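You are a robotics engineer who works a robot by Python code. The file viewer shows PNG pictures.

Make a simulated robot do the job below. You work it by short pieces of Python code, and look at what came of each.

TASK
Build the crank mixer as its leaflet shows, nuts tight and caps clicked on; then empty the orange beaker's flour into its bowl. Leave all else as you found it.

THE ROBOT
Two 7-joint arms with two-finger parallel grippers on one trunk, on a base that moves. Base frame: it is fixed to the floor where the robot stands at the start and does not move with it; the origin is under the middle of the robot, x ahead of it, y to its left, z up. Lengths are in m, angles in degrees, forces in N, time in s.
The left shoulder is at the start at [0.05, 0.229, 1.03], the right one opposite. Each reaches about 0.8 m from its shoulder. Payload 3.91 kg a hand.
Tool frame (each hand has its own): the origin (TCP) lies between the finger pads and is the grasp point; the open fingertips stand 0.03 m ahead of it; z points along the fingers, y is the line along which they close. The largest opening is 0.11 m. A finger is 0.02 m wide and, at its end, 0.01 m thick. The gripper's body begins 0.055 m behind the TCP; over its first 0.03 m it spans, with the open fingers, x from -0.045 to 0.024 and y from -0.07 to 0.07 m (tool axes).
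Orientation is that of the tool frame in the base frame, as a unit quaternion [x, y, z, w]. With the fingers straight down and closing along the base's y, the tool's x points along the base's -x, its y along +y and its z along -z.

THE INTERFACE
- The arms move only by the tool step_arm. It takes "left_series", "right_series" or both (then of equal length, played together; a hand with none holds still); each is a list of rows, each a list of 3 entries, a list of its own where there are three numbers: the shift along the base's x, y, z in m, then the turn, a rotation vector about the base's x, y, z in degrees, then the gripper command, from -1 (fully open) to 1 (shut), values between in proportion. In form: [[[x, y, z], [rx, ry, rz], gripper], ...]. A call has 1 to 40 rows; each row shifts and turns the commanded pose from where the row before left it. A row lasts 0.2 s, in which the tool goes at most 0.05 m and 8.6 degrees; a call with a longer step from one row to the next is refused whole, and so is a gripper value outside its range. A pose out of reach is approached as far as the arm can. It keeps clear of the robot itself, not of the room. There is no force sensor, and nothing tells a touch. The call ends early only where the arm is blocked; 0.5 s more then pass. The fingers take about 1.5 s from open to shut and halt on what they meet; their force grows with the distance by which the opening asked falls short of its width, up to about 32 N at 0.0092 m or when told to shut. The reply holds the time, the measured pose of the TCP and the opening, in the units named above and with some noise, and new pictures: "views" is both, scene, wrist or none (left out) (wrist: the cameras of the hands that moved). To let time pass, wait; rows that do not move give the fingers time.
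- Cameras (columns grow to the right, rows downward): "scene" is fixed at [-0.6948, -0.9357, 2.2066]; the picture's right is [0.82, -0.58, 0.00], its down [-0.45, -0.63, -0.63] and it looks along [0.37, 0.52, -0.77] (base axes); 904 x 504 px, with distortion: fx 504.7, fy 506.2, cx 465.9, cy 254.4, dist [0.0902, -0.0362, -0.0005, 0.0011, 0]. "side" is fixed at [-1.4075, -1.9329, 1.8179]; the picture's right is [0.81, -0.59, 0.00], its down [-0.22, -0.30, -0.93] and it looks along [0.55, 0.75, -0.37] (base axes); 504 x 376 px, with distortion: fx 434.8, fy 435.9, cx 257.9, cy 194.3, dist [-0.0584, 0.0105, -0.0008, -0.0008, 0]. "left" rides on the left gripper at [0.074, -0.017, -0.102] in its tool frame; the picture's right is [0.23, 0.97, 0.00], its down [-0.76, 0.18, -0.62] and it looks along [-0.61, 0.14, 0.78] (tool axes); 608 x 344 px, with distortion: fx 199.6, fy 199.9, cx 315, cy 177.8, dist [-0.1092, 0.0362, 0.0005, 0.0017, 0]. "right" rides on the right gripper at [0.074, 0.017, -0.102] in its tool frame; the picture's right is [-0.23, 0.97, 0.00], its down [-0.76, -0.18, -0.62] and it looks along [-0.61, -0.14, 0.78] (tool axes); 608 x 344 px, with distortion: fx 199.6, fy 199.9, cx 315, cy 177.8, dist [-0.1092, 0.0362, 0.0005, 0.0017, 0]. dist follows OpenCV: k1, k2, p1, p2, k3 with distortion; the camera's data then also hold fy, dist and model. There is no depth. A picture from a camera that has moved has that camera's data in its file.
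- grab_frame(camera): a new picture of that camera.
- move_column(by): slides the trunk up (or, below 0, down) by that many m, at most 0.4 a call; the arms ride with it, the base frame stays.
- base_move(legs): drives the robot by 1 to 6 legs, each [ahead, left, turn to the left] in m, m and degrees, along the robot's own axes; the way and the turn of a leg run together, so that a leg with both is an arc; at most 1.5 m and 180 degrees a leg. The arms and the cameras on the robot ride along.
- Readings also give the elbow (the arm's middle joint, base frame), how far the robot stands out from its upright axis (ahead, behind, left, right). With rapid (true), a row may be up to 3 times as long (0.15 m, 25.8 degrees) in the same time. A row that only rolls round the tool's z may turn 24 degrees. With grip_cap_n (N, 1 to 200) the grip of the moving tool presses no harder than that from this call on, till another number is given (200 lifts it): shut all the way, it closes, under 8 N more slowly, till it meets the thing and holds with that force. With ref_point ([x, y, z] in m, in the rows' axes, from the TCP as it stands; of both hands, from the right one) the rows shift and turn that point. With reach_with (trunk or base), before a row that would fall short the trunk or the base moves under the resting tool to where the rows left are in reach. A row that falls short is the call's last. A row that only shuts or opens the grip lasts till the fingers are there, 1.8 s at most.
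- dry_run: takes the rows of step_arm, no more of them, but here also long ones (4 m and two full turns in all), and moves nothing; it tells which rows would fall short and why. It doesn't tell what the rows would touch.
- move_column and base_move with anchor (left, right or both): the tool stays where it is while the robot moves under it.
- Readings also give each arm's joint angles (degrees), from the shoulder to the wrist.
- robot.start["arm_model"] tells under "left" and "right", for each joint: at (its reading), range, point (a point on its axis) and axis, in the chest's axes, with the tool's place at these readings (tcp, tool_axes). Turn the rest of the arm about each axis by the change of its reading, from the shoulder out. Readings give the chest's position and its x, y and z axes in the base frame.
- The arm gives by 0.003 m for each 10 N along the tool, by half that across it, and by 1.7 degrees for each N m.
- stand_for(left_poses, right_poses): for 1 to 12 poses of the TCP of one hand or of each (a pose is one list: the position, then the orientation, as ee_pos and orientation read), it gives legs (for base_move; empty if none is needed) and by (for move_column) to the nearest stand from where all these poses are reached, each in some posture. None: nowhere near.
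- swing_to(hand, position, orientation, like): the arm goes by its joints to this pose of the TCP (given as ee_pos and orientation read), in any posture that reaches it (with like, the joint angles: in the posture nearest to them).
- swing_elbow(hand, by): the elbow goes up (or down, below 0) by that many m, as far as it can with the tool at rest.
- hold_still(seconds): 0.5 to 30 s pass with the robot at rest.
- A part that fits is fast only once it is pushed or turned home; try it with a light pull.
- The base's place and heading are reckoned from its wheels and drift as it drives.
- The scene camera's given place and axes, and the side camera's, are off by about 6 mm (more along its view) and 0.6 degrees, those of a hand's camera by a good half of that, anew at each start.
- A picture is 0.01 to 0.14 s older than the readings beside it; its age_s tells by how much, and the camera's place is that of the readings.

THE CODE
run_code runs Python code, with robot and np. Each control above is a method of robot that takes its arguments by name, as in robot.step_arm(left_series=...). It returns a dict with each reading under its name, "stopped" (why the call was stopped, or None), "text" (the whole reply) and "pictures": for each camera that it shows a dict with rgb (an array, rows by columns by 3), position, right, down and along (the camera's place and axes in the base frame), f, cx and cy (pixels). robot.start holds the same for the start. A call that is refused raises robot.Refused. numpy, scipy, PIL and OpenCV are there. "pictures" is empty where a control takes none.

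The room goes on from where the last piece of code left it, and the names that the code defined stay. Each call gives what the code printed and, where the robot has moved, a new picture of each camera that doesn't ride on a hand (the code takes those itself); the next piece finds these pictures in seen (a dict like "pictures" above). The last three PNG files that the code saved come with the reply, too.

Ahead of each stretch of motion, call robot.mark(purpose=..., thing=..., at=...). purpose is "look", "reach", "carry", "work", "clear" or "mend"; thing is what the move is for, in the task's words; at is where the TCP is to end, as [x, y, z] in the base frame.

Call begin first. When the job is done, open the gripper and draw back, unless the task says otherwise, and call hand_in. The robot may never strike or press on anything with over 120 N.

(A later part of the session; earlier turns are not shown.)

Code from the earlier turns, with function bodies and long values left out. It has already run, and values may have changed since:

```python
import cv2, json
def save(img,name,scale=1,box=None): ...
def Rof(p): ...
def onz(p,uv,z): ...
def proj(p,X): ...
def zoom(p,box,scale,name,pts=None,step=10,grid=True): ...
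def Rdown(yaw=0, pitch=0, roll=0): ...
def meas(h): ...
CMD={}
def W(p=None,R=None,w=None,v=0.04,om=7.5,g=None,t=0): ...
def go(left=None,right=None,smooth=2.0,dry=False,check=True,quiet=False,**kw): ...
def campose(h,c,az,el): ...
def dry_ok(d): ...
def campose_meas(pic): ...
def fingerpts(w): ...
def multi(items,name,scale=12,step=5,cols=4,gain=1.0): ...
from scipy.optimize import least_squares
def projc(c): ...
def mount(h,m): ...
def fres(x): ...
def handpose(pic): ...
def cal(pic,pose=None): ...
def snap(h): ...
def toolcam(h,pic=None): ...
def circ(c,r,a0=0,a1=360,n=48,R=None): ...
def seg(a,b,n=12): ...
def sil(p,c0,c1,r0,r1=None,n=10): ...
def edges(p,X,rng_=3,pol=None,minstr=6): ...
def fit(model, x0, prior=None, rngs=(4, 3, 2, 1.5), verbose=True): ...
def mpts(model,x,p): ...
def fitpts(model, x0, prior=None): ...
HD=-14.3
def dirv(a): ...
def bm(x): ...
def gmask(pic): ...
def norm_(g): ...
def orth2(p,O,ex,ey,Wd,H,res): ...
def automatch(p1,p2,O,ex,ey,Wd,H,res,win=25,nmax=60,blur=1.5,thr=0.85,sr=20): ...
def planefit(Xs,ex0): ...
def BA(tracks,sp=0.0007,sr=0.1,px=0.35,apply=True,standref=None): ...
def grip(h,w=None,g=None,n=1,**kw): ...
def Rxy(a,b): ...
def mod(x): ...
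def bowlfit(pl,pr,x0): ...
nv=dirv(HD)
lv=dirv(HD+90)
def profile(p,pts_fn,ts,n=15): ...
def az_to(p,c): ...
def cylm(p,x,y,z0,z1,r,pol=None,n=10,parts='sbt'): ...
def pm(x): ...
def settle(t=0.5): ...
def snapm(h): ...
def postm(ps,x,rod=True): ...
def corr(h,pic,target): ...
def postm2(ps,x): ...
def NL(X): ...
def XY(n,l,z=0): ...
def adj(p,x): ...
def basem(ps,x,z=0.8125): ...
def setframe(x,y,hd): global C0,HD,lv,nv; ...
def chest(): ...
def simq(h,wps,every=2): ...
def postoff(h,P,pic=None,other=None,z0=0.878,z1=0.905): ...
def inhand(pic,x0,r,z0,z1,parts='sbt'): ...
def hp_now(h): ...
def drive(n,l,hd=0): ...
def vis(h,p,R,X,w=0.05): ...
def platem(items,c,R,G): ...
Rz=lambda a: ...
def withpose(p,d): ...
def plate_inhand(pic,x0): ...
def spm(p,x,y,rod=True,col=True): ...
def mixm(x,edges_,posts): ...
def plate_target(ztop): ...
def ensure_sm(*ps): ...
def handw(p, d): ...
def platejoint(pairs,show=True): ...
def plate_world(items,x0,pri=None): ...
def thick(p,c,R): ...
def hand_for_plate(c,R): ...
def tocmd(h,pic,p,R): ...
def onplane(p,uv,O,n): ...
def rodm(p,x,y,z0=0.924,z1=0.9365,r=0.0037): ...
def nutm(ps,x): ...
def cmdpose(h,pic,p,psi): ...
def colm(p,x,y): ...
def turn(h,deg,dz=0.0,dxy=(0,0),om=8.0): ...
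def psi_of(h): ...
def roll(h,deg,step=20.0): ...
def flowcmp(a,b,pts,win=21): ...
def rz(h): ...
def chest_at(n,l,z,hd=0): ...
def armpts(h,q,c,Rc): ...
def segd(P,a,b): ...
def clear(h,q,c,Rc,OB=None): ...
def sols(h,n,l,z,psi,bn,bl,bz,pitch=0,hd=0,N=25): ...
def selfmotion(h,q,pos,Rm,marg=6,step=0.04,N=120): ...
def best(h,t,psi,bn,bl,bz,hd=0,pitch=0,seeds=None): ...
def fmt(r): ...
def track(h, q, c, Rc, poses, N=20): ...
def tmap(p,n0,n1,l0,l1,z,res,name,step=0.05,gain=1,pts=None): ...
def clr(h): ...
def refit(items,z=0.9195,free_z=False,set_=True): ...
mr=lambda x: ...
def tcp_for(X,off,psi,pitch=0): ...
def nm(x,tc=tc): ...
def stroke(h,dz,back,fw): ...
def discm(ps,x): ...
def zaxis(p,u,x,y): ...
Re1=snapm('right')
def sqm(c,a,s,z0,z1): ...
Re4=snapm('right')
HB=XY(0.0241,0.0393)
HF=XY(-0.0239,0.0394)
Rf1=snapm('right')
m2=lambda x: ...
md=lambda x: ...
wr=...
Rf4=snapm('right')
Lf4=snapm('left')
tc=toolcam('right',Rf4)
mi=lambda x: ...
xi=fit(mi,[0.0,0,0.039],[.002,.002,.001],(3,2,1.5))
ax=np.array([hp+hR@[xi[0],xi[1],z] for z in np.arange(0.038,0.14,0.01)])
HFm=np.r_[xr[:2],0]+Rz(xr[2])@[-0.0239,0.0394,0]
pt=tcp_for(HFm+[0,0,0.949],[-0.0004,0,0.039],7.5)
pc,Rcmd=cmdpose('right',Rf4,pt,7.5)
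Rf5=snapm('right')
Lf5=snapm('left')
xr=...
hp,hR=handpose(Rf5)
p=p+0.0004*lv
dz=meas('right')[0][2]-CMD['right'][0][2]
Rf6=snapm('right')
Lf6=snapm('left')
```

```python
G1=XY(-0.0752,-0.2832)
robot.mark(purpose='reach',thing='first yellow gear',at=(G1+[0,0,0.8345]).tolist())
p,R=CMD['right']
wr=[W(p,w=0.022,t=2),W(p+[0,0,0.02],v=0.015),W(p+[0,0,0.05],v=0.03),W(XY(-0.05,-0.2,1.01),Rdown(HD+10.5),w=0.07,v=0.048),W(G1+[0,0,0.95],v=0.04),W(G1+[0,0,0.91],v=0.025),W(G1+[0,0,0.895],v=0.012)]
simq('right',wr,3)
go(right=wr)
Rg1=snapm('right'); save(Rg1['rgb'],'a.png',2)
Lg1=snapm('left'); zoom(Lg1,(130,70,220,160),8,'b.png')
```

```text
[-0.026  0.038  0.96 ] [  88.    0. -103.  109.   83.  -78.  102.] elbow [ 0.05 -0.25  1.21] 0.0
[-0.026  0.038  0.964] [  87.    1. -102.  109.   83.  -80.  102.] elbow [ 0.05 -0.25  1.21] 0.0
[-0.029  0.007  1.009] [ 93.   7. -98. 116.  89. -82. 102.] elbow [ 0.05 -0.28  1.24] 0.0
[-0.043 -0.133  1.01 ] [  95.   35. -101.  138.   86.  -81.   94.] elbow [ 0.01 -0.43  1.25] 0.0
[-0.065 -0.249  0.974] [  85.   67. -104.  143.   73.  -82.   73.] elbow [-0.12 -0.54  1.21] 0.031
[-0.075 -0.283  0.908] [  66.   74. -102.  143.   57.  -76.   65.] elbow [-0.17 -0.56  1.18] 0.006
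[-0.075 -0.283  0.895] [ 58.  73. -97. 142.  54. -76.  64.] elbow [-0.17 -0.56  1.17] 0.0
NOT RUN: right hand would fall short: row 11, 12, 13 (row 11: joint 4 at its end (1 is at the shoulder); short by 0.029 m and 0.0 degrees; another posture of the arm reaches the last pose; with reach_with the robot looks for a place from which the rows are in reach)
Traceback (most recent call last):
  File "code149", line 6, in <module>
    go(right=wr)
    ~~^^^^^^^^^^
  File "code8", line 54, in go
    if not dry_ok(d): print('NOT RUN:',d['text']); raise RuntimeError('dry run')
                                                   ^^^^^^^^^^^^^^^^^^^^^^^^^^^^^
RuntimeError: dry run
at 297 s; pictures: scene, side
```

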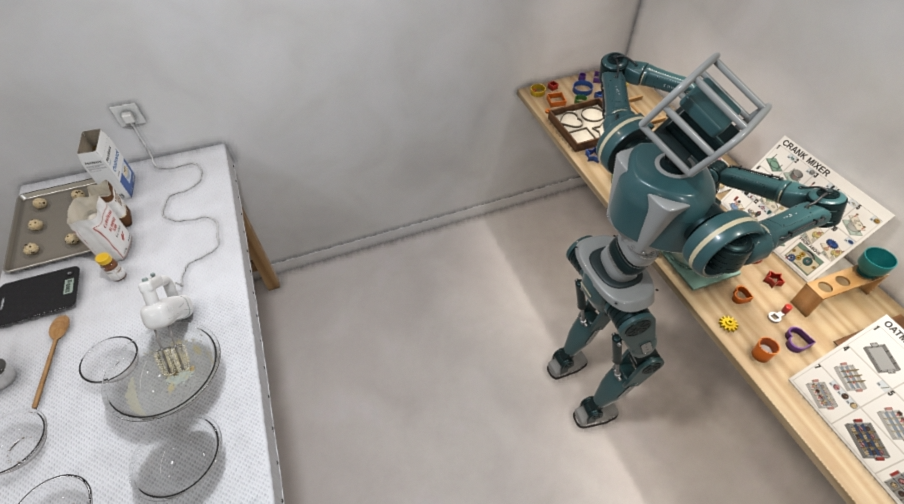

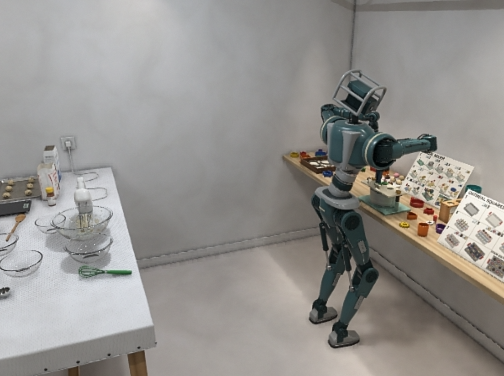

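```python
wr=[W(p,w=0.022,t=2),W(p+[0,0,0.02],v=0.015),W(p+[0,0,0.05],v=0.03),W(XY(0.0,-0.20,1.0),Rdown(HD+10.5),w=0.07,v=0.048),W(XY(-0.015,-0.27,0.945),v=0.04),W(XY(-0.065,-0.282,0.882),v=0.03),W(G1+[0,0,0.866],v=0.012)]
simq('right',wr,2)
go(right=wr)
Rg1=snapm('right'); save(Rg1['rgb'],'a.png',2)
Lg1=snapm('left'); zoom(Lg1,(130,70,220,160),8,'b.png')
```

```text
[-0.026  0.038  0.96 ] [  88.    0. -103.  109.   83.  -78.  102.] elbow [ 0.05 -0.25  1.21] 0.0
[-0.026  0.038  0.96 ] [  86.    1. -102.  109.   82.  -80.  102.] elbow [ 0.05 -0.25  1.21] 0.0
[-0.026  0.038  0.977] [  88.    1. -100.  109.   84.  -81.  102.] elbow [ 0.05 -0.25  1.21] 0.0
[-0.023  0.005  1.008] [ 93.   7. -98. 116.  89. -82. 100.] elbow [ 0.05 -0.28  1.24] 0.0
[-0.012 -0.088  1.005] [  94.   26. -101.  128.   87.  -81.   93.] elbow [ 0.03 -0.38  1.24] 0.0
[-0.003 -0.181  0.998] [  92.   47. -101.  135.   84.  -82.   78.] elbow [-0.03 -0.48  1.23] 0.0
[-0.011 -0.249  0.961] [  83.   63. -101.  137.   75.  -81.   66.] elbow [-0.1  -0.53  1.2 ] 0.0
[-0.039 -0.276  0.914] [ 69.  69. -99. 139.  63. -77.  62.] elbow [-0.14 -0.55  1.18] 0.0
[-0.068 -0.282  0.877] [ 56.  71. -97. 139.  52. -74.  64.] elbow [-0.16 -0.55  1.16] 0.0
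[-0.075 -0.283  0.866] [ 49.  71. -93. 139.  49. -74.  63.] elbow [-0.17 -0.55  1.15] 0.0
[-0.075 -0.283  0.866] [ 46.  71. -89. 139.  49. -75.  62.] elbow [-0.17 -0.55  1.15] 0.0
right at [ 0.4727 -0.6938  0.8645] meas-cmd mm [ 2.3  1.2 -1.5] rot [-0.1  0.3 -0. ] w 0.0692 q [  78.   66. -124.  138.   51.  -66.   71.] t 300.5
snap 134 right pose-cmd mm [ 3.   1.4 -1.4] [-0.14  0.33 -0.08]
snap 135 left pose-cmd mm [1.2 1.7 0.8] [ 0.02 -0.03 -0.04]
at 301 s; pictures: scene, side, a.png, b.png
```

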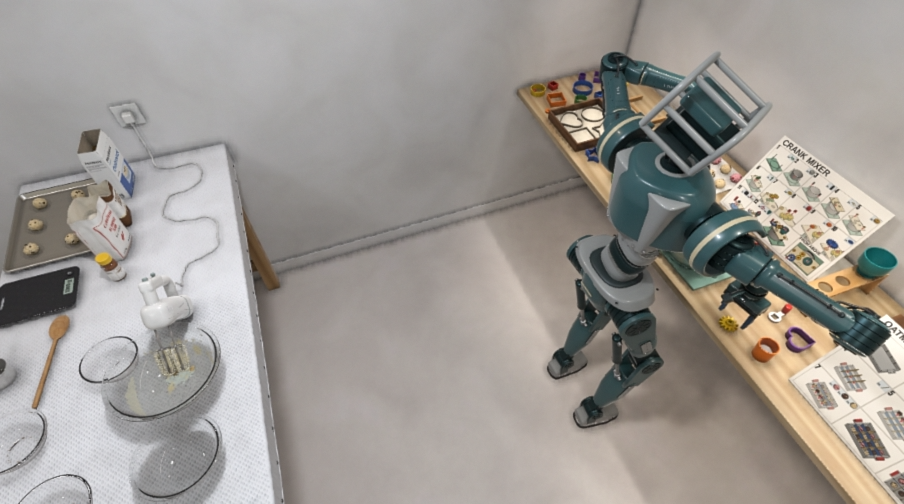

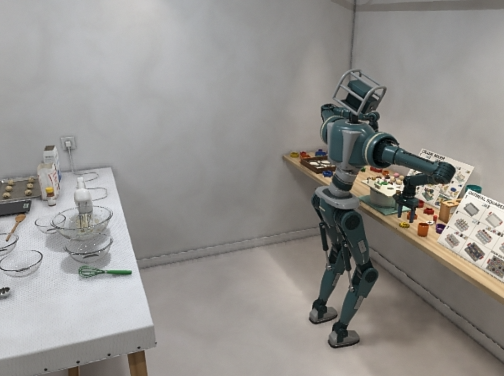

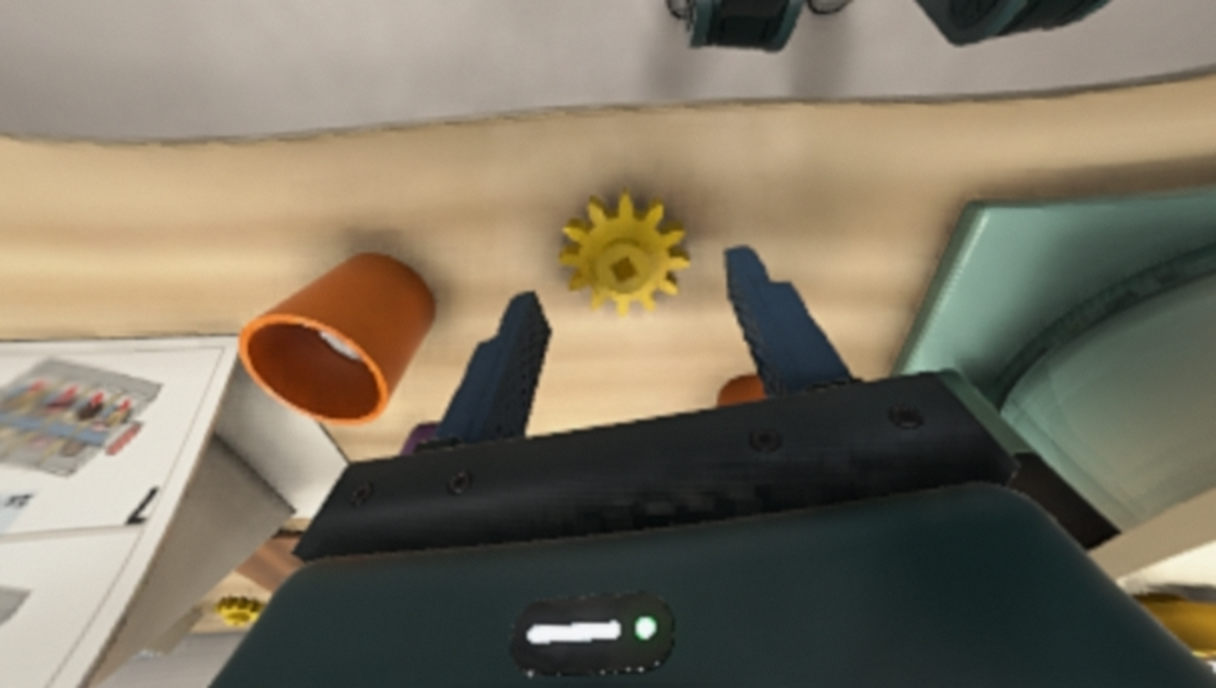

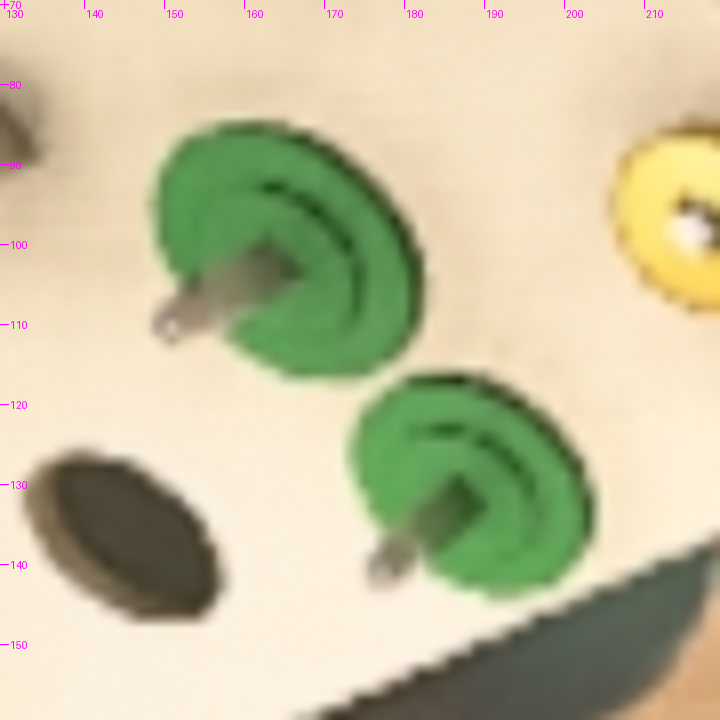

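```python
def yel(p):
    a=p['rgb'].astype(float); s=((a[...,0]+a[...,1])/2-a[...,2])/(a.sum(2)/3+10); q=dict(p); q['rgb']=np.repeat(np.clip(s*200,0,255)[...,None],3,2).astype(np.uint8); return q
def toothpts(c,z,th,N=12,r0=0.020,r1=0.0275,w0=0.0030,w1=0.0012,R=None,ks=None):
    out=[]
    for k in (ks if ks is not None else range(N)):
        a=np.radians(th+360/N*k); d=np.array([np.cos(a),np.sin(a),0]); t=np.array([-np.sin(a),np.cos(a),0])
        for sg in(1,-1): out.append(seg(np.r_[c[:2],z]+d*r0+sg*t*w0,np.r_[c[:2],z]+d*r1+sg*t*w1,4))
    return out
Y=yel(Rg1)
X0=onz(Rg1,(312.5,129),0.810); print(NL(X0))
pts=np.vstack(toothpts(X0,0.810,HD-4.5))
multi([(Rg1,(272,88,352,168),np.vstack([proj(Rg1,pts),proj(Rg1,circ([X0[0],X0[1],0.819],0.0115,0,360,24)),proj(Rg1,sqm(X0,25.5,0.009,0.819,0.819))])),(Y,(272,88,352,168))],'a.png',scale=9,step=10,gain=1.2)
```

```text
[-0.0752 -0.2837  0.81  ]
at 301 s; pictures: a.png
```

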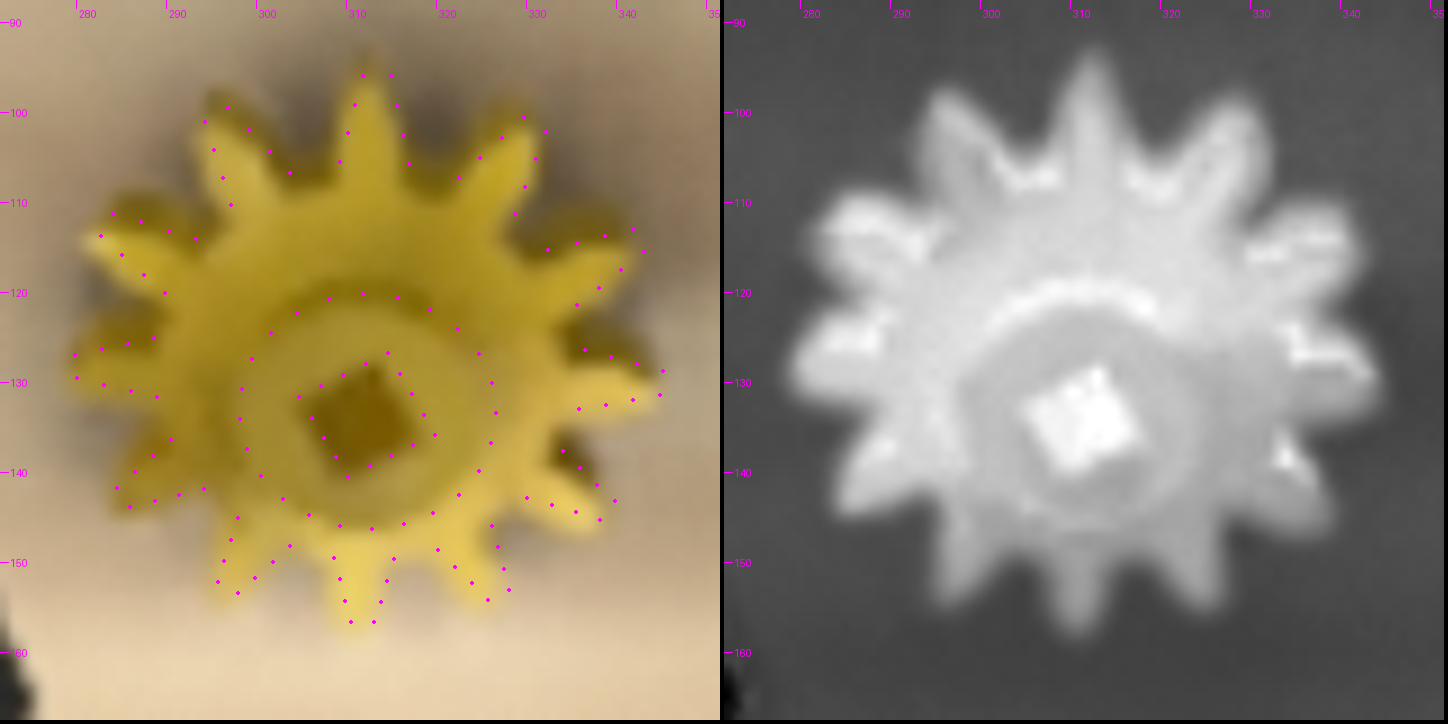

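```python
def rays(p,box):
    x0,y0,x1,y1=box; U,V=np.meshgrid(np.arange(x0,x1),np.arange(y0,y1))
    K=np.array([[p['f'],0,p['cx']],[0,p['fy'],p['cy']],[0,0,1]])
    n=cv2.undistortPointsIter(np.stack([U,V],-1).reshape(-1,1,2).astype(np.float64),K,np.array(p['dist'],float),None,None,(3,50,1e-9)).reshape(-1,2)
    return np.c_[n,np.ones(len(n))]@Rof(p).T
def gear_sd(x,y,N,sh):
    rr,rt,w0,w1=sh[:4]; r=np.hypot(x,y); a=np.arctan2(y,x); s=2*np.pi/N; a=(a+s/2)%s-s/2
    u=r*np.cos(a); v=np.abs(r*np.sin(a)); t=np.clip((u-rr)/(rt-rr),0,1.2); w=w0+(w1-w0)*t*t
    return np.minimum(r-rr,np.maximum(v-w,u-rt))
def gear_sil(p,D,c,Rm,N,sh,blur=0.75):
    o=Rm.T@(np.array(p['position'])-c); d=D@Rm; sd=None
    for z in np.linspace(0,sh[4],5):
        t=(z-o[2])/d[:,2]; s=gear_sd(o[0]+t*d[:,0],o[1]+t*d[:,1],N,sh)/(t/p['f']); sd=s if sd is None else np.minimum(sd,s)
    return 1/(1+np.exp(np.clip(sd*1.7/blur,-30,30)))
def colmask(p,box,kind):
    x0,y0,x1,y1=box; a=p['rgb'][y0:y1,x0:x1].astype(float)
    if kind=='y': s=((a[...,0]+a[...,1])/2-a[...,2])/(a.sum(2)/3+10); m=np.clip((s-0.42)/(0.78-0.42),0,1)
    if kind=='b': s=(a[...,2]-a[...,0])/(a.sum(2)/3+10); m=np.clip((s+0.25)/(0.85),0,1)
    fing=(a[...,2]>=a[...,0]-3)&(a.sum(2)<330) if kind=='y' else np.zeros(m.shape,bool)
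    w=1-cv2.dilate(fing.astype(np.uint8),np.ones((5,5)))
    return m.ravel(),w.ravel().astype(float)
def gearfit(p,box,x0,pri,sh,N=12,kind='y',shape=False,up=np.eye(3),name=None,wm=None):
    # x: x,y,z,theta(deg),rx,ry ; gear frame = Rxy*up*Rz
    D=rays(p,box); m,w=colmask(p,box,kind)
    if wm is not None: w=w*wm.ravel()
    x0=np.r_[x0,sh] if shape else np.array(x0,float); pri=np.r_[pri,[.002,.002,.001,.001,.002]] if shape else np.array(pri)
    f=lambda x:gear_sil(p,D,x[:3],Rxy(x[4],x[5])@up@Rz(x[3]),N,x[6:] if shape else sh)
    s=least_squares(lambda x:np.r_[(f(x)-m)*w/0.25,(x-x0)/pri],x0,x_scale=pri)
    sd=np.sqrt(np.diag(np.linalg.inv(s.jac.T@s.jac)))
    print('gear',s.x.round(4),'sd',sd.round(4)[:6],'rms',np.sqrt(np.mean(((f(s.x)-m)*w)**2)).round(3))
    if name:
        H=(box[3]-box[1],box[2]-box[0]); I=np.stack([m*w,f(s.x)*w,f(s.x)*w+(1-w)*0.4],-1).reshape(*H,3)
        save(np.hstack([p['rgb'][box[1]:box[3],box[0]:box[2]],(I*255).astype(np.uint8)]),name,7)
    return s.x
xg=gearfit(Rg1,(272,86,352,168),[X0[0],X0[1],0.802,HD-4.5,0,0],[.004,.004,.0002,8,.001,.001],[0.0195,0.028,0.003,0.001,0.008],shape=True,name='a.png')
SHY=xg[6:]; print(NL(xg[:3]),xg[3]-HD)
def sqfit(p,c,a,z,s=0.009):
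    def m(x):
        P=[np.r_[x[0],x[1],x[3]]+Rz(x[2])@[sx*x[4]/2,sy*x[4]/2,0] for sx,sy in((1,1),(1,-1),(-1,-1),(-1,1))]
        return [(p,seg(P[i]*0.8+P[(i+1)%4]*0.2,P[i]*0.2+P[(i+1)%4]*0.8,5)) for i in range(4)]
    return fit(m,[c[0],c[1],a,z,s],[.0003,.0003,10,.004,.001],(2,1.5,1.5)),m
xs,m=sqfit(Rg1,xg,HD+25.5,0.820); print(xs[2]-HD)
```

```text
gear [  0.4701  -0.6964   0.802  -18.5894  -0.0002   0.0023   0.0196   0.0272   0.0034   0.0009   0.0092] sd [0.0001 0.     0.0002 0.0612 0.001  0.001 ] rms 0.078
[-0.0751 -0.2846  0.802 ] -4.778325800845179
fit [ 0.4701 -0.6964 11.8173  0.8202  0.0088] sd mm [   0.28    0.15 2842.92    0.66    0.19] n 20 med px 0.1
25.628300254515818
at 301 s; pictures: a.png
```

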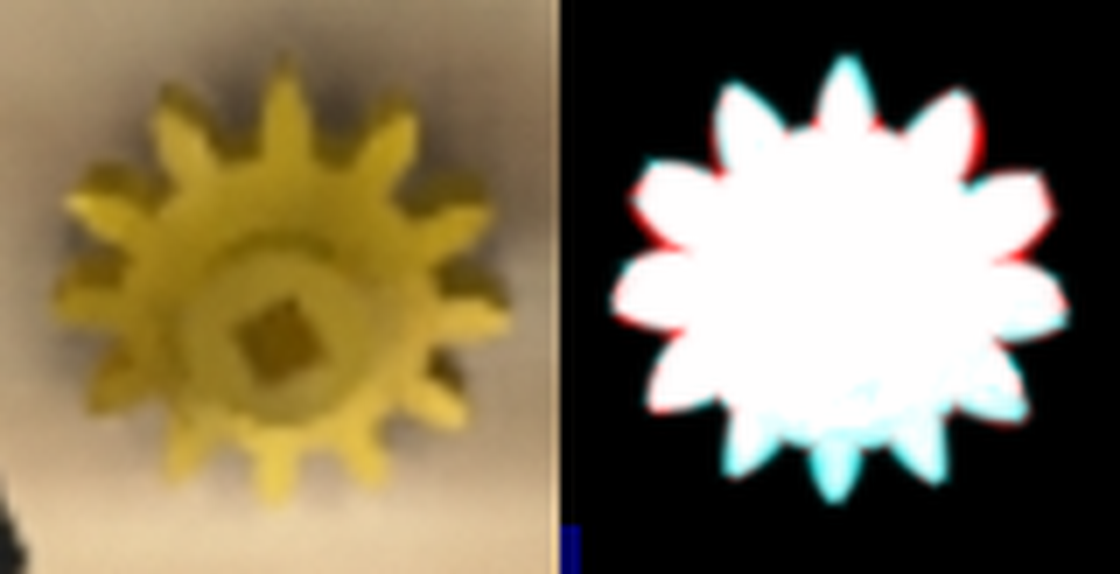

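```python
pt=np.array([xg[0],xg[1],0.8345]); pc,Rcmd=cmdpose('right',Rg1,pt,10.2)
go(right=[W(pc+[0,0,0.010],Rcmd,w=0.066,v=0.012),W(pc,v=0.005)],smooth=1.5)
Rg2=snapm('right'); hp,hR=handpose(Rg2)
xg2=gearfit(Rg2,(265,92,365,190),np.r_[xg[:4],0,0],[.004,.004,.0003,8,.001,.001],SHY,name='a.png'); it=hR.T@(xg2[:3]-hp); print(it*1000)
if abs(it[0])<0.0025 and abs(it[1])<0.003 and it[2]>0.031:
    grip('right',g=1)
    robot.mark(purpose='carry',thing='first yellow gear',at=XY(0.024,0.0393,0.96).tolist())
    p,R=CMD['right']
    wr=[W(p+[0,0,0.02],v=0.015),W(XY(-0.055,-0.282,0.885),v=0.03),W(XY(-0.005,-0.26,0.96)),W(XY(0.02,-0.19,1.02)),W(HB+[0,0,1.03]-0.012*lv,Rdown(HD-7.5),v=0.045),W(HB+[0,0,1.025],v=0.01)]
    go(right=wr)
    Rg3=snapm('right'); save(Rg3['rgb'],'b.png',2)
```

```text
right at [ 0.4688 -0.6976  0.8363] meas-cmd mm [1.7 0.2 0.4] rot [0.1 0.3 0.2] w 0.0668 q [  70.   66. -122.  134.   46.  -63.   71.] t 302.0
snap 136 right pose-cmd mm [ 1.7  0.7 -0.8] [0.07 0.35 0.12]
gear [  0.4692  -0.6965   0.8036 -18.6304   0.0007   0.0026] sd [0.0001 0.     0.0001 0.052  0.001  0.001 ] rms 0.066
[-0.3411  0.5013 31.5518]
right at [ 0.4687 -0.6977  0.8363] meas-cmd mm [1.6 0.1 0.4] rot [0.1 0.3 0.2] w 0.0533 q [  70.   66. -122.  134.   46.  -63.   71.] t 303.1
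right at [ 0.6454 -0.4059  1.0264] meas-cmd mm [ 1.6 -0.4  1.4] rot [-0.1  0.2  0.3] w 0.0533 q [ 94.   2. -96. 101.  93. -84. 106.] t 306.6
snap 137 right pose-cmd mm [ 1.5 -0.   1.3] [-0.04  0.32  0.35]
at 307 s; pictures: scene, side, a.png, b.png
```

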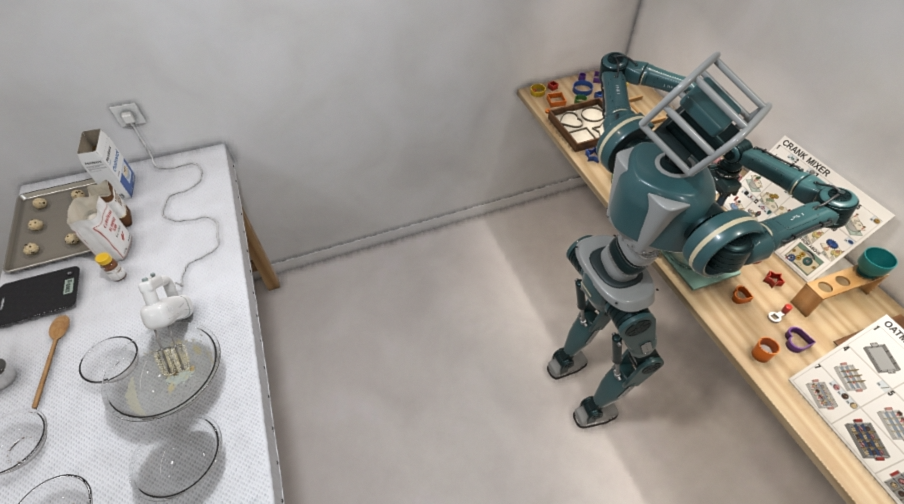

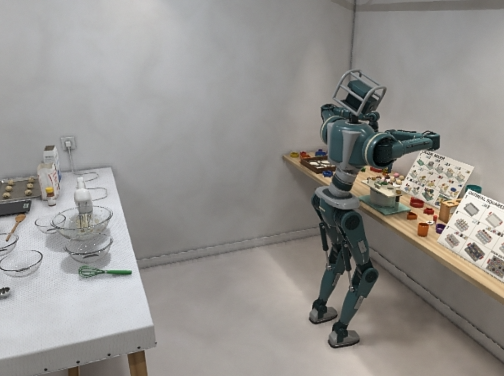

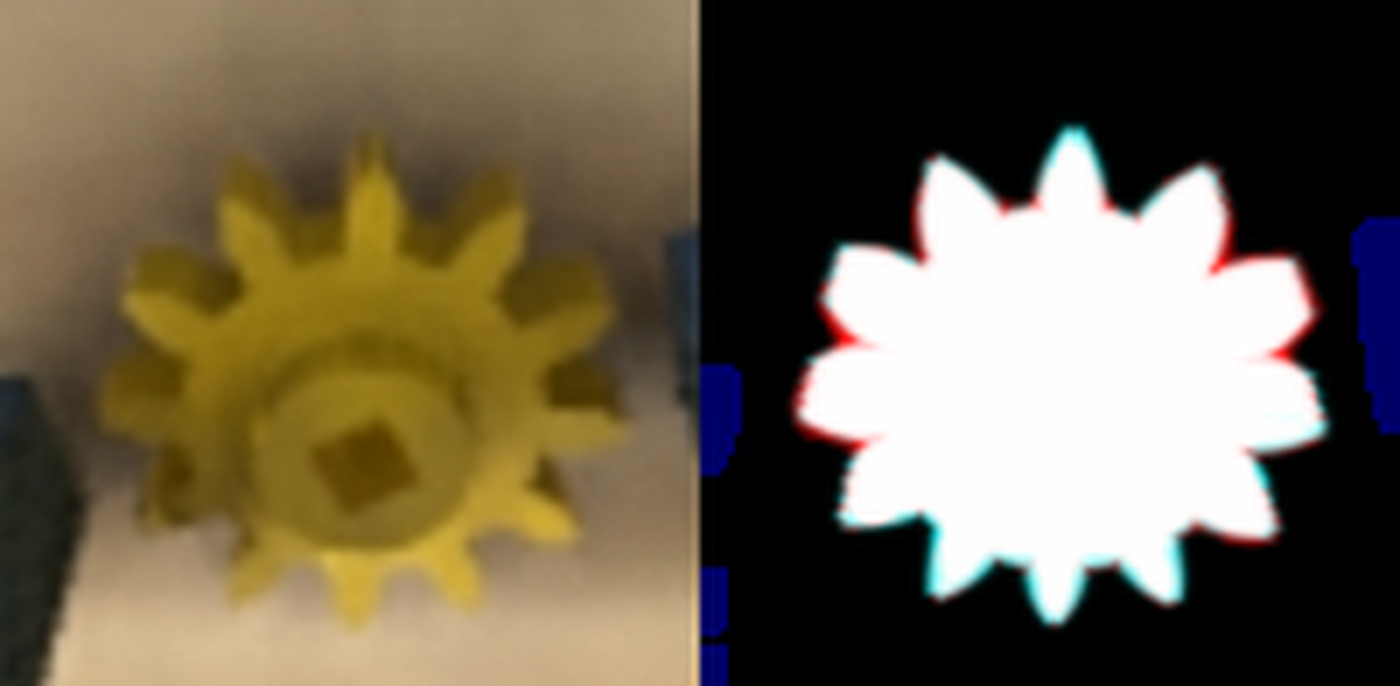

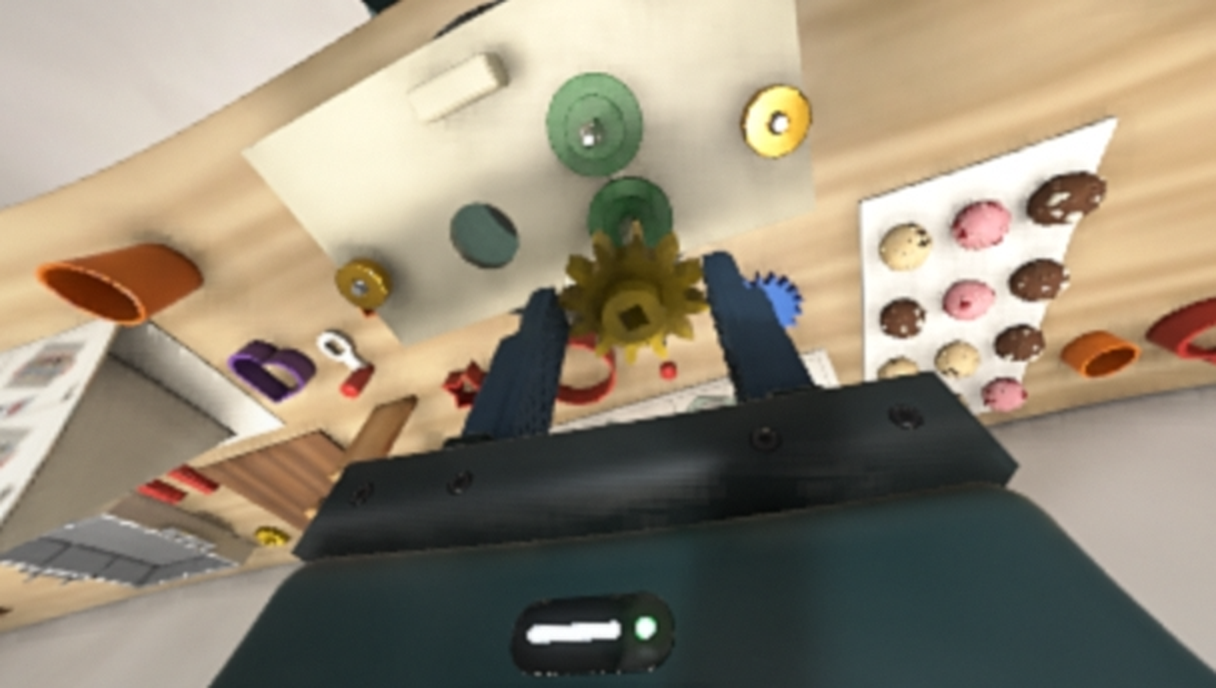

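```python
Lg3=snapm('left')
hp,hR=handpose(Rg3); c0=hp+hR@[-0.0003,0,0.032]
box=(265,92,365,190); wm=np.ones((98,100)); wm[:20,20:80]=1
xg3=gearfit(Rg3,box,np.r_[c0,HD+7.5,0,0],[.003,.003,.0005,8,.01,.01],SHY,name='a.png'); GO=hR.T@(xg3[:3]-hp); print('in tool',GO*1000,'square',xg3[3]-HD)
xs,m=sqfit(Rg3,xg3,HD+7.5,xg3[2]+0.0175); print(xs[2]-HD, hR.T@(np.r_[xs[:2],xs[3]]-hp)*1000)
xr,mr=refit([(Rg3,'F',0.03,0.6),(Rg3,'R',0.03,0.45),(Rg3,'R',0.8,0.97),(Rg3,'L',0.8,0.97),(Rg3,'B',0.03,0.25),(Rg3,'B',0.75,0.97),(Rg3,'hop')],free_z=True,set_=False)
mF=lambda x:[(Rg3,circ([x[0],x[1],x[2]],0.0227,0,360,30))]
xF=fit(mF,[HF[0],HF[1],0.9235],[.003,.003,.002],(3,2,1.5)); print('front',NL(xF))
mB=lambda x:[(Rg3,circ([x[0],x[1],xF[2]-0.002],0.0227,az_to(Rg3,HB)-95,az_to(Rg3,HB)+95,24))]
xB=fit(mB,[HB[0],HB[1]],[.003,.003],(3,2,1.5)); print('rear',NL(np.r_[xB,0]),'gear',NL(xg3[:3]))
multi([(Rg3,(270,30,345,130),np.vstack([mpts(mF,xF,Rg3),mpts(mB,xB,Rg3),proj(Rg3,sqm(xB,7.5,0.008,0.928,0.947)),proj(Rg3,sqm(xF,7.5,0.008,0.928,0.947))])),(Lg3,(135,80,210,180),np.vstack([proj(Lg3,sqm(xB+[0.001,0],7.5,0.008,0.928,0.947)),proj(Lg3,sqm(xF[:2]+[0.001,0],7.5,0.008,0.928,0.947))]))],'b.png',scale=9,step=10,gain=1.3)
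```

```text
snap 138 left pose-cmd mm [1.3 1.6 0.9] [ 0.03 -0.04 -0.04]
gear [ 0.6495 -0.4081  0.9886 -6.1528 -0.0457 -0.0045] sd [0.0001 0.0001 0.0001 0.0787 0.0037 0.0039] rms 0.124
in tool [-5.0059 -0.7117 37.6412] square 7.658261377116279
fit [ 0.6496 -0.408  -6.0232  1.0063  0.0089] sd mm [   0.26    0.19 2611.55    0.5     0.18] n 20 med px 0.02
7.787818638761211 [-4.9473 -0.6412 19.9177]
fit [  0.6113  -0.4382 -14.0391   0.9186] sd mm [ 0.09  0.07 69.32  0.11] n 173 med px 0.12
shift NL mm [ 0.3 -0.2] hd -0.23 z 0.9186
fit [ 0.5973 -0.3944  0.9219] sd mm [0.12 0.15 0.74] n 30 med px 0.15
front [-0.0237  0.0391  0.9219]
fit [ 0.6439 -0.406 ] sd mm [0.15 0.15] n 24 med px 0.13
rear [0.0244 0.0389 0.    ] gear [0.0303 0.0382 0.9886]
at 307 s; pictures: a.png, b.png
```

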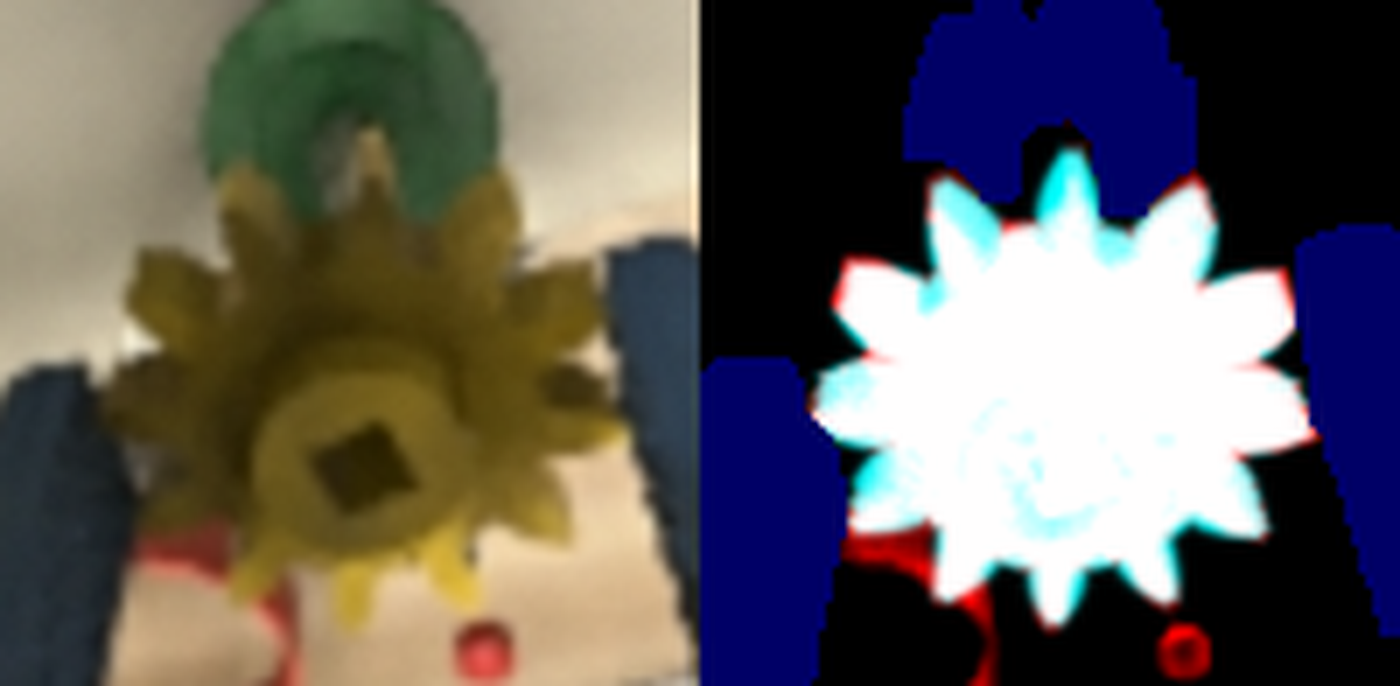

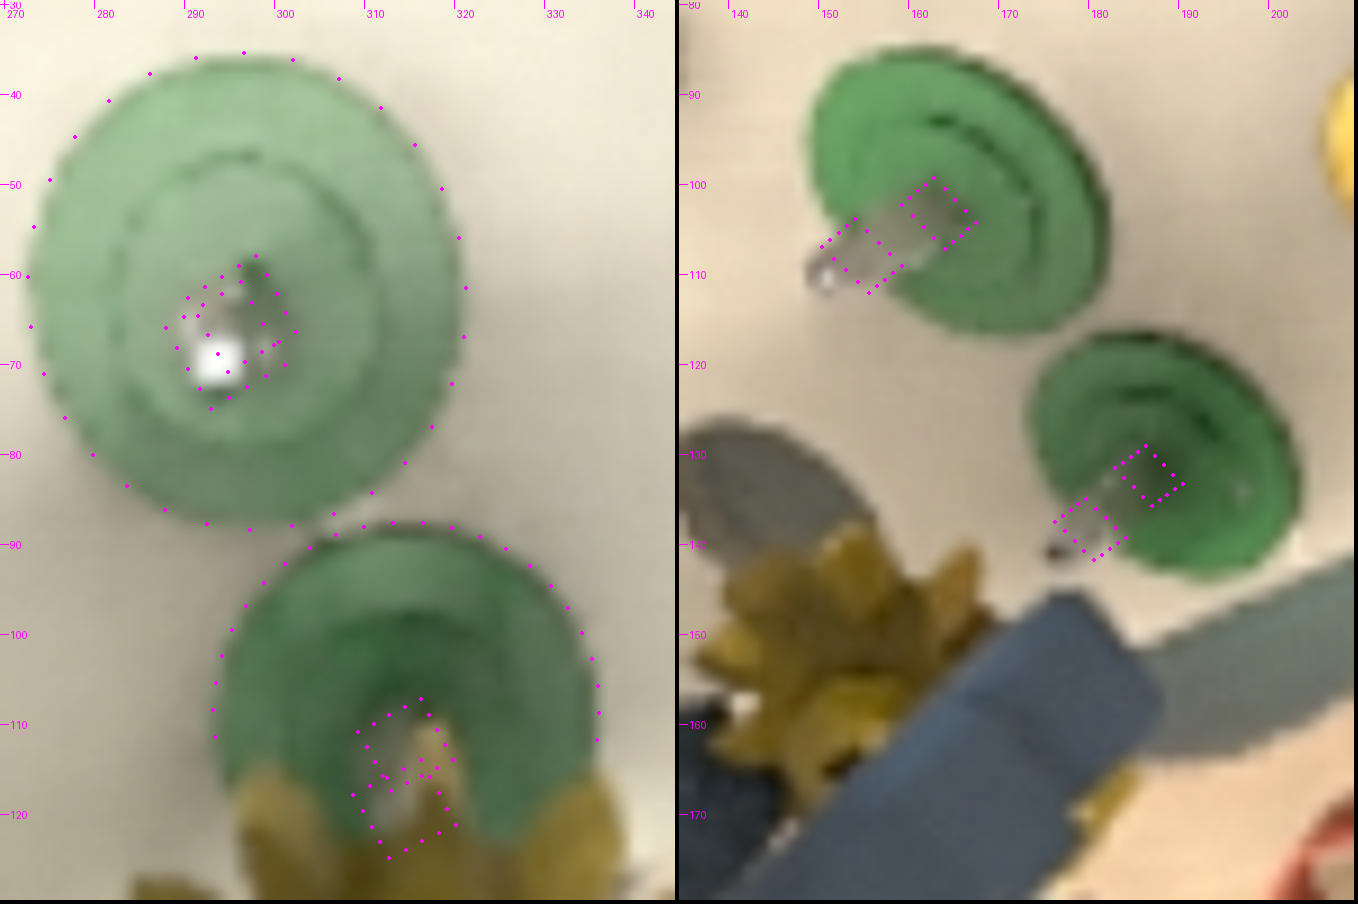

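```python
def bore_tool(p,z,a,s=0.0088):
    tc=toolcam(p['hand'],p)
    def m(x):
        P=[np.r_[x[0],x[1],z]+Rz(x[2])@[sx*x[3]/2,sy*x[3]/2,0] for sx,sy in((1,1),(1,-1),(-1,-1),(-1,1))]
        return [(tc,seg(P[i]*0.8+P[(i+1)%4]*0.2,P[i]*0.2+P[(i+1)%4]*0.8,5)) for i in range(4)]
    return fit(m,[0,0,a,s],[.003,.003,10,.001],(3,2,1.5,1.5))
b2=bore_tool(Rg2,0.015,-15); b3=bore_tool(Rg3,0.015,-15)
GO=np.array([b3[0],b3[1],0.0332])
SB=np.r_[xB,0]
pt=tcp_for(SB+[0,0,0.9615],GO,-7.5); pc,Rcmd=cmdpose('right',Rg3,pt,-7.5)
go(right=[W(pc+[0,0,0.012],Rcmd,v=0.01),W(pc,v=0.005)],smooth=1.5)
def rel(p,items):
    xr,mr=refit([(p,)+tuple(i) for i in items],free_z=True,set_=False); return xr
Rg4=snapm('right'); hp,hR=handpose(Rg4)
xF=fit(lambda x:[(Rg4,circ([x[0],x[1],x[2]],0.0227,0,360,30))],[HF[0],HF[1],0.922],[.003,.003,.0005],(3,2,1.5)); print('front',NL(xF))
xB4=fit(lambda x:[(Rg4,circ([x[0],x[1],0.9199],0.0227,az_to(Rg4,HB)-60,az_to(Rg4,HB)+60,16))],[HB[0],HB[1]],[.003,.003],(3,2,1.5))
print('rear',NL(np.r_[xB4,0]),'gear',NL(hp+hR@GO))
Lg4=snapm('left')
multi([(Rg4,(260,40,370,190)),(Lg4,(135,80,220,180))],'b.png',scale=6,step=10,gain=1.3)
```

```text
fit [ -0.0014   0.0004 -14.5024   0.0086] sd mm [   0.13    0.12 2580.75    0.17] n 20 med px 0.03
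fit [ -0.0018   0.0001 -15.0375   0.0086] sd mm [   0.13    0.12 2618.03    0.17] n 20 med px 0.09
right at [ 0.6396 -0.4039  0.9934] meas-cmd mm [-1.1  1.5 -0. ] rot [-0.2  0.7  0.1] w 0.0533 q [ 91.   2. -99. 101.  89. -81. 107.] t 308.2
snap 139 right pose-cmd mm [-0.7  2.1 -0.6] [-0.12  0.75  0.15]
fit [ 0.5965 -0.3931  0.9221] sd mm [0.11 0.12 0.38] n 30 med px 0.14
front [-0.0247  0.0401  0.9221]
fit [ 0.6432 -0.405 ] sd mm [0.16 0.19] n 16 med px 0.14
rear [0.0234 0.0397 0.    ] gear [0.0215 0.0403 0.9596]
snap 140 left pose-cmd mm [1.3 1.7 0.8] [ 0.02 -0.03 -0.03]
at 308 s; pictures: scene, side, b.png
```

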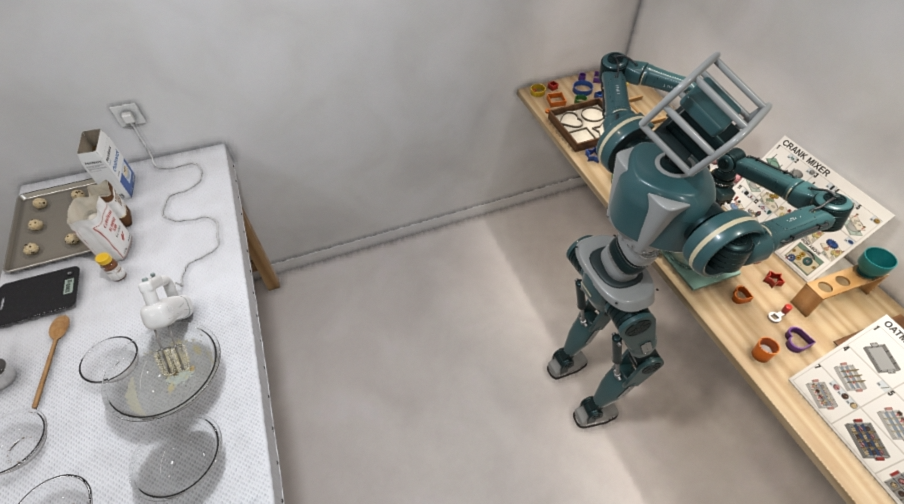

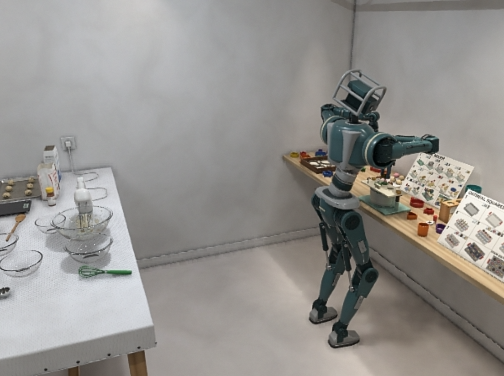

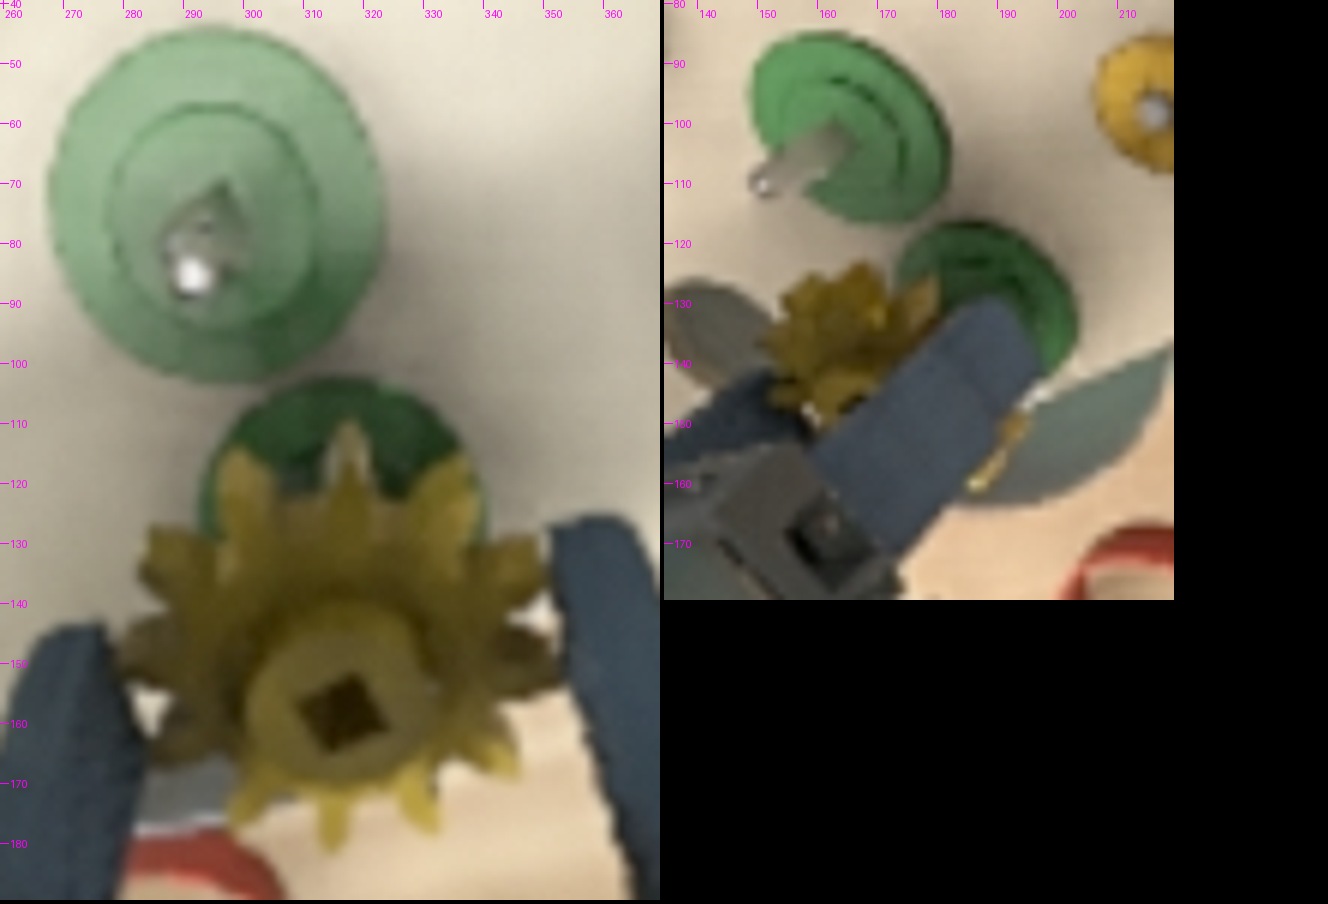

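```python
def offs(p,ref='rear'):
    hp,hR=handpose(p)
    xF=fit(lambda x:[(p,circ([x[0],x[1],x[2]],0.0227,0,360,30))],[HF[0],HF[1],0.922],[.003,.003,.0005],(3,2,1.5),verbose=False)
    S=xF+0.0481*nv-0.0003*lv; g=hp+hR@GO; d=g-S; print('gear-shaft mm',round(d@nv*1000,1),round(d@lv*1000,1),'z',g[2].round(4)); return d
p,R=CMD['right']
go(right=[W(p+0.0016*nv-0.0005*lv,t=2)],smooth=1)
Rg5=snapm('right'); d=offs(Rg5)
```

```text
right at [ 0.6426 -0.4066  0.9932] meas-cmd mm [ 0.5 -0.3 -0.2] rot [-0.2  0.7  0.1] w 0.0533 q [ 91.   2. -99. 101.  89. -81. 107.] t 308.9
snap 141 right pose-cmd mm [ 0.2  0.4 -0.9] [-0.12  0.75  0.1 ]
gear-shaft mm 0.4 -0.3 z 0.9593
at 309 s; pictures: scene, side
```

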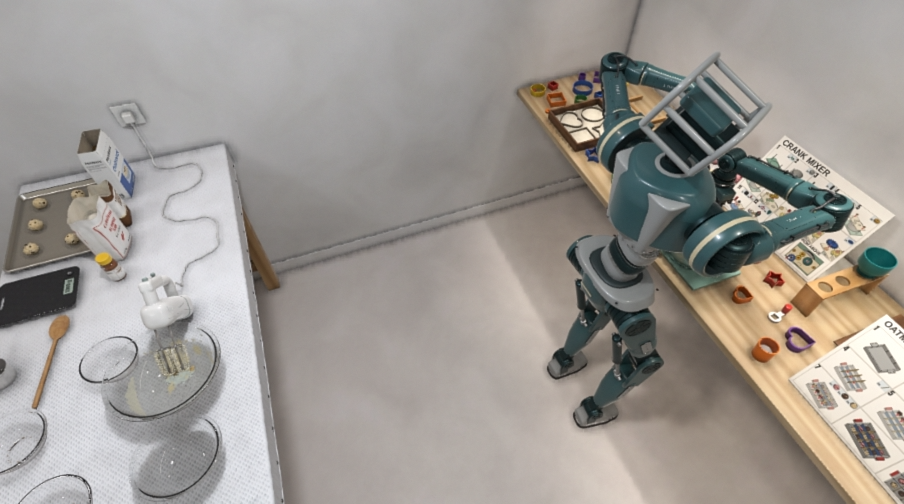

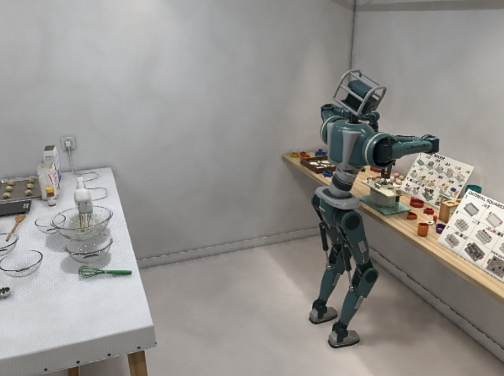

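```python
def down(h,z_end,stages,lim=0.0028,v=0.003,base=None):
    p,R=CMD[h]; base=(meas(h)[0][2]-p[2]) if base is None else base
    for dz in stages:
        p=CMD[h][0]; z=max(p[2]-dz,z_end)
        go(**{h:[W(np.r_[p[:2],z],v=v)]},smooth=1)
        e=meas(h)[0][2]-CMD[h][0][2]-base
        if e>lim: print('contact, lag mm',round(e*1000,1)); return False
        if z<=z_end: break
    return True
ok=down('right',0.9615,[0.008,0.009])
Rg6=snapm('right'); d=offs(Rg6); b=bore_tool(Rg6,0.015,-15)
zoom(Rg6,(260,40,370,190),6,'a.png')
```

```text
right at [ 0.6437 -0.4062  0.9849] meas-cmd mm [ 1.6  0.1 -0.5] rot [-0.1  0.8  0.1] w 0.0533 q [  90.    2. -100.  101.   88.  -80.  106.] t 310.0
right at [ 0.6435 -0.4058  0.9779] meas-cmd mm [1.4 0.5 1.5] rot [-0.   0.9  0.1] w 0.0533 q [  89.    2. -101.  100.   88.  -80.  106.] t 311.1
snap 142 right pose-cmd mm [1.6 1.3 0.4] [-0.01  0.92  0.11]
gear-shaft mm 1.7 -0.0 z 0.9436
fit [ -0.0022   0.0001 -15.5356   0.0086] sd mm [   0.13    0.12 2633.91    0.17] n 20 med px 0.1
at 311 s; pictures: scene, side, a.png
```

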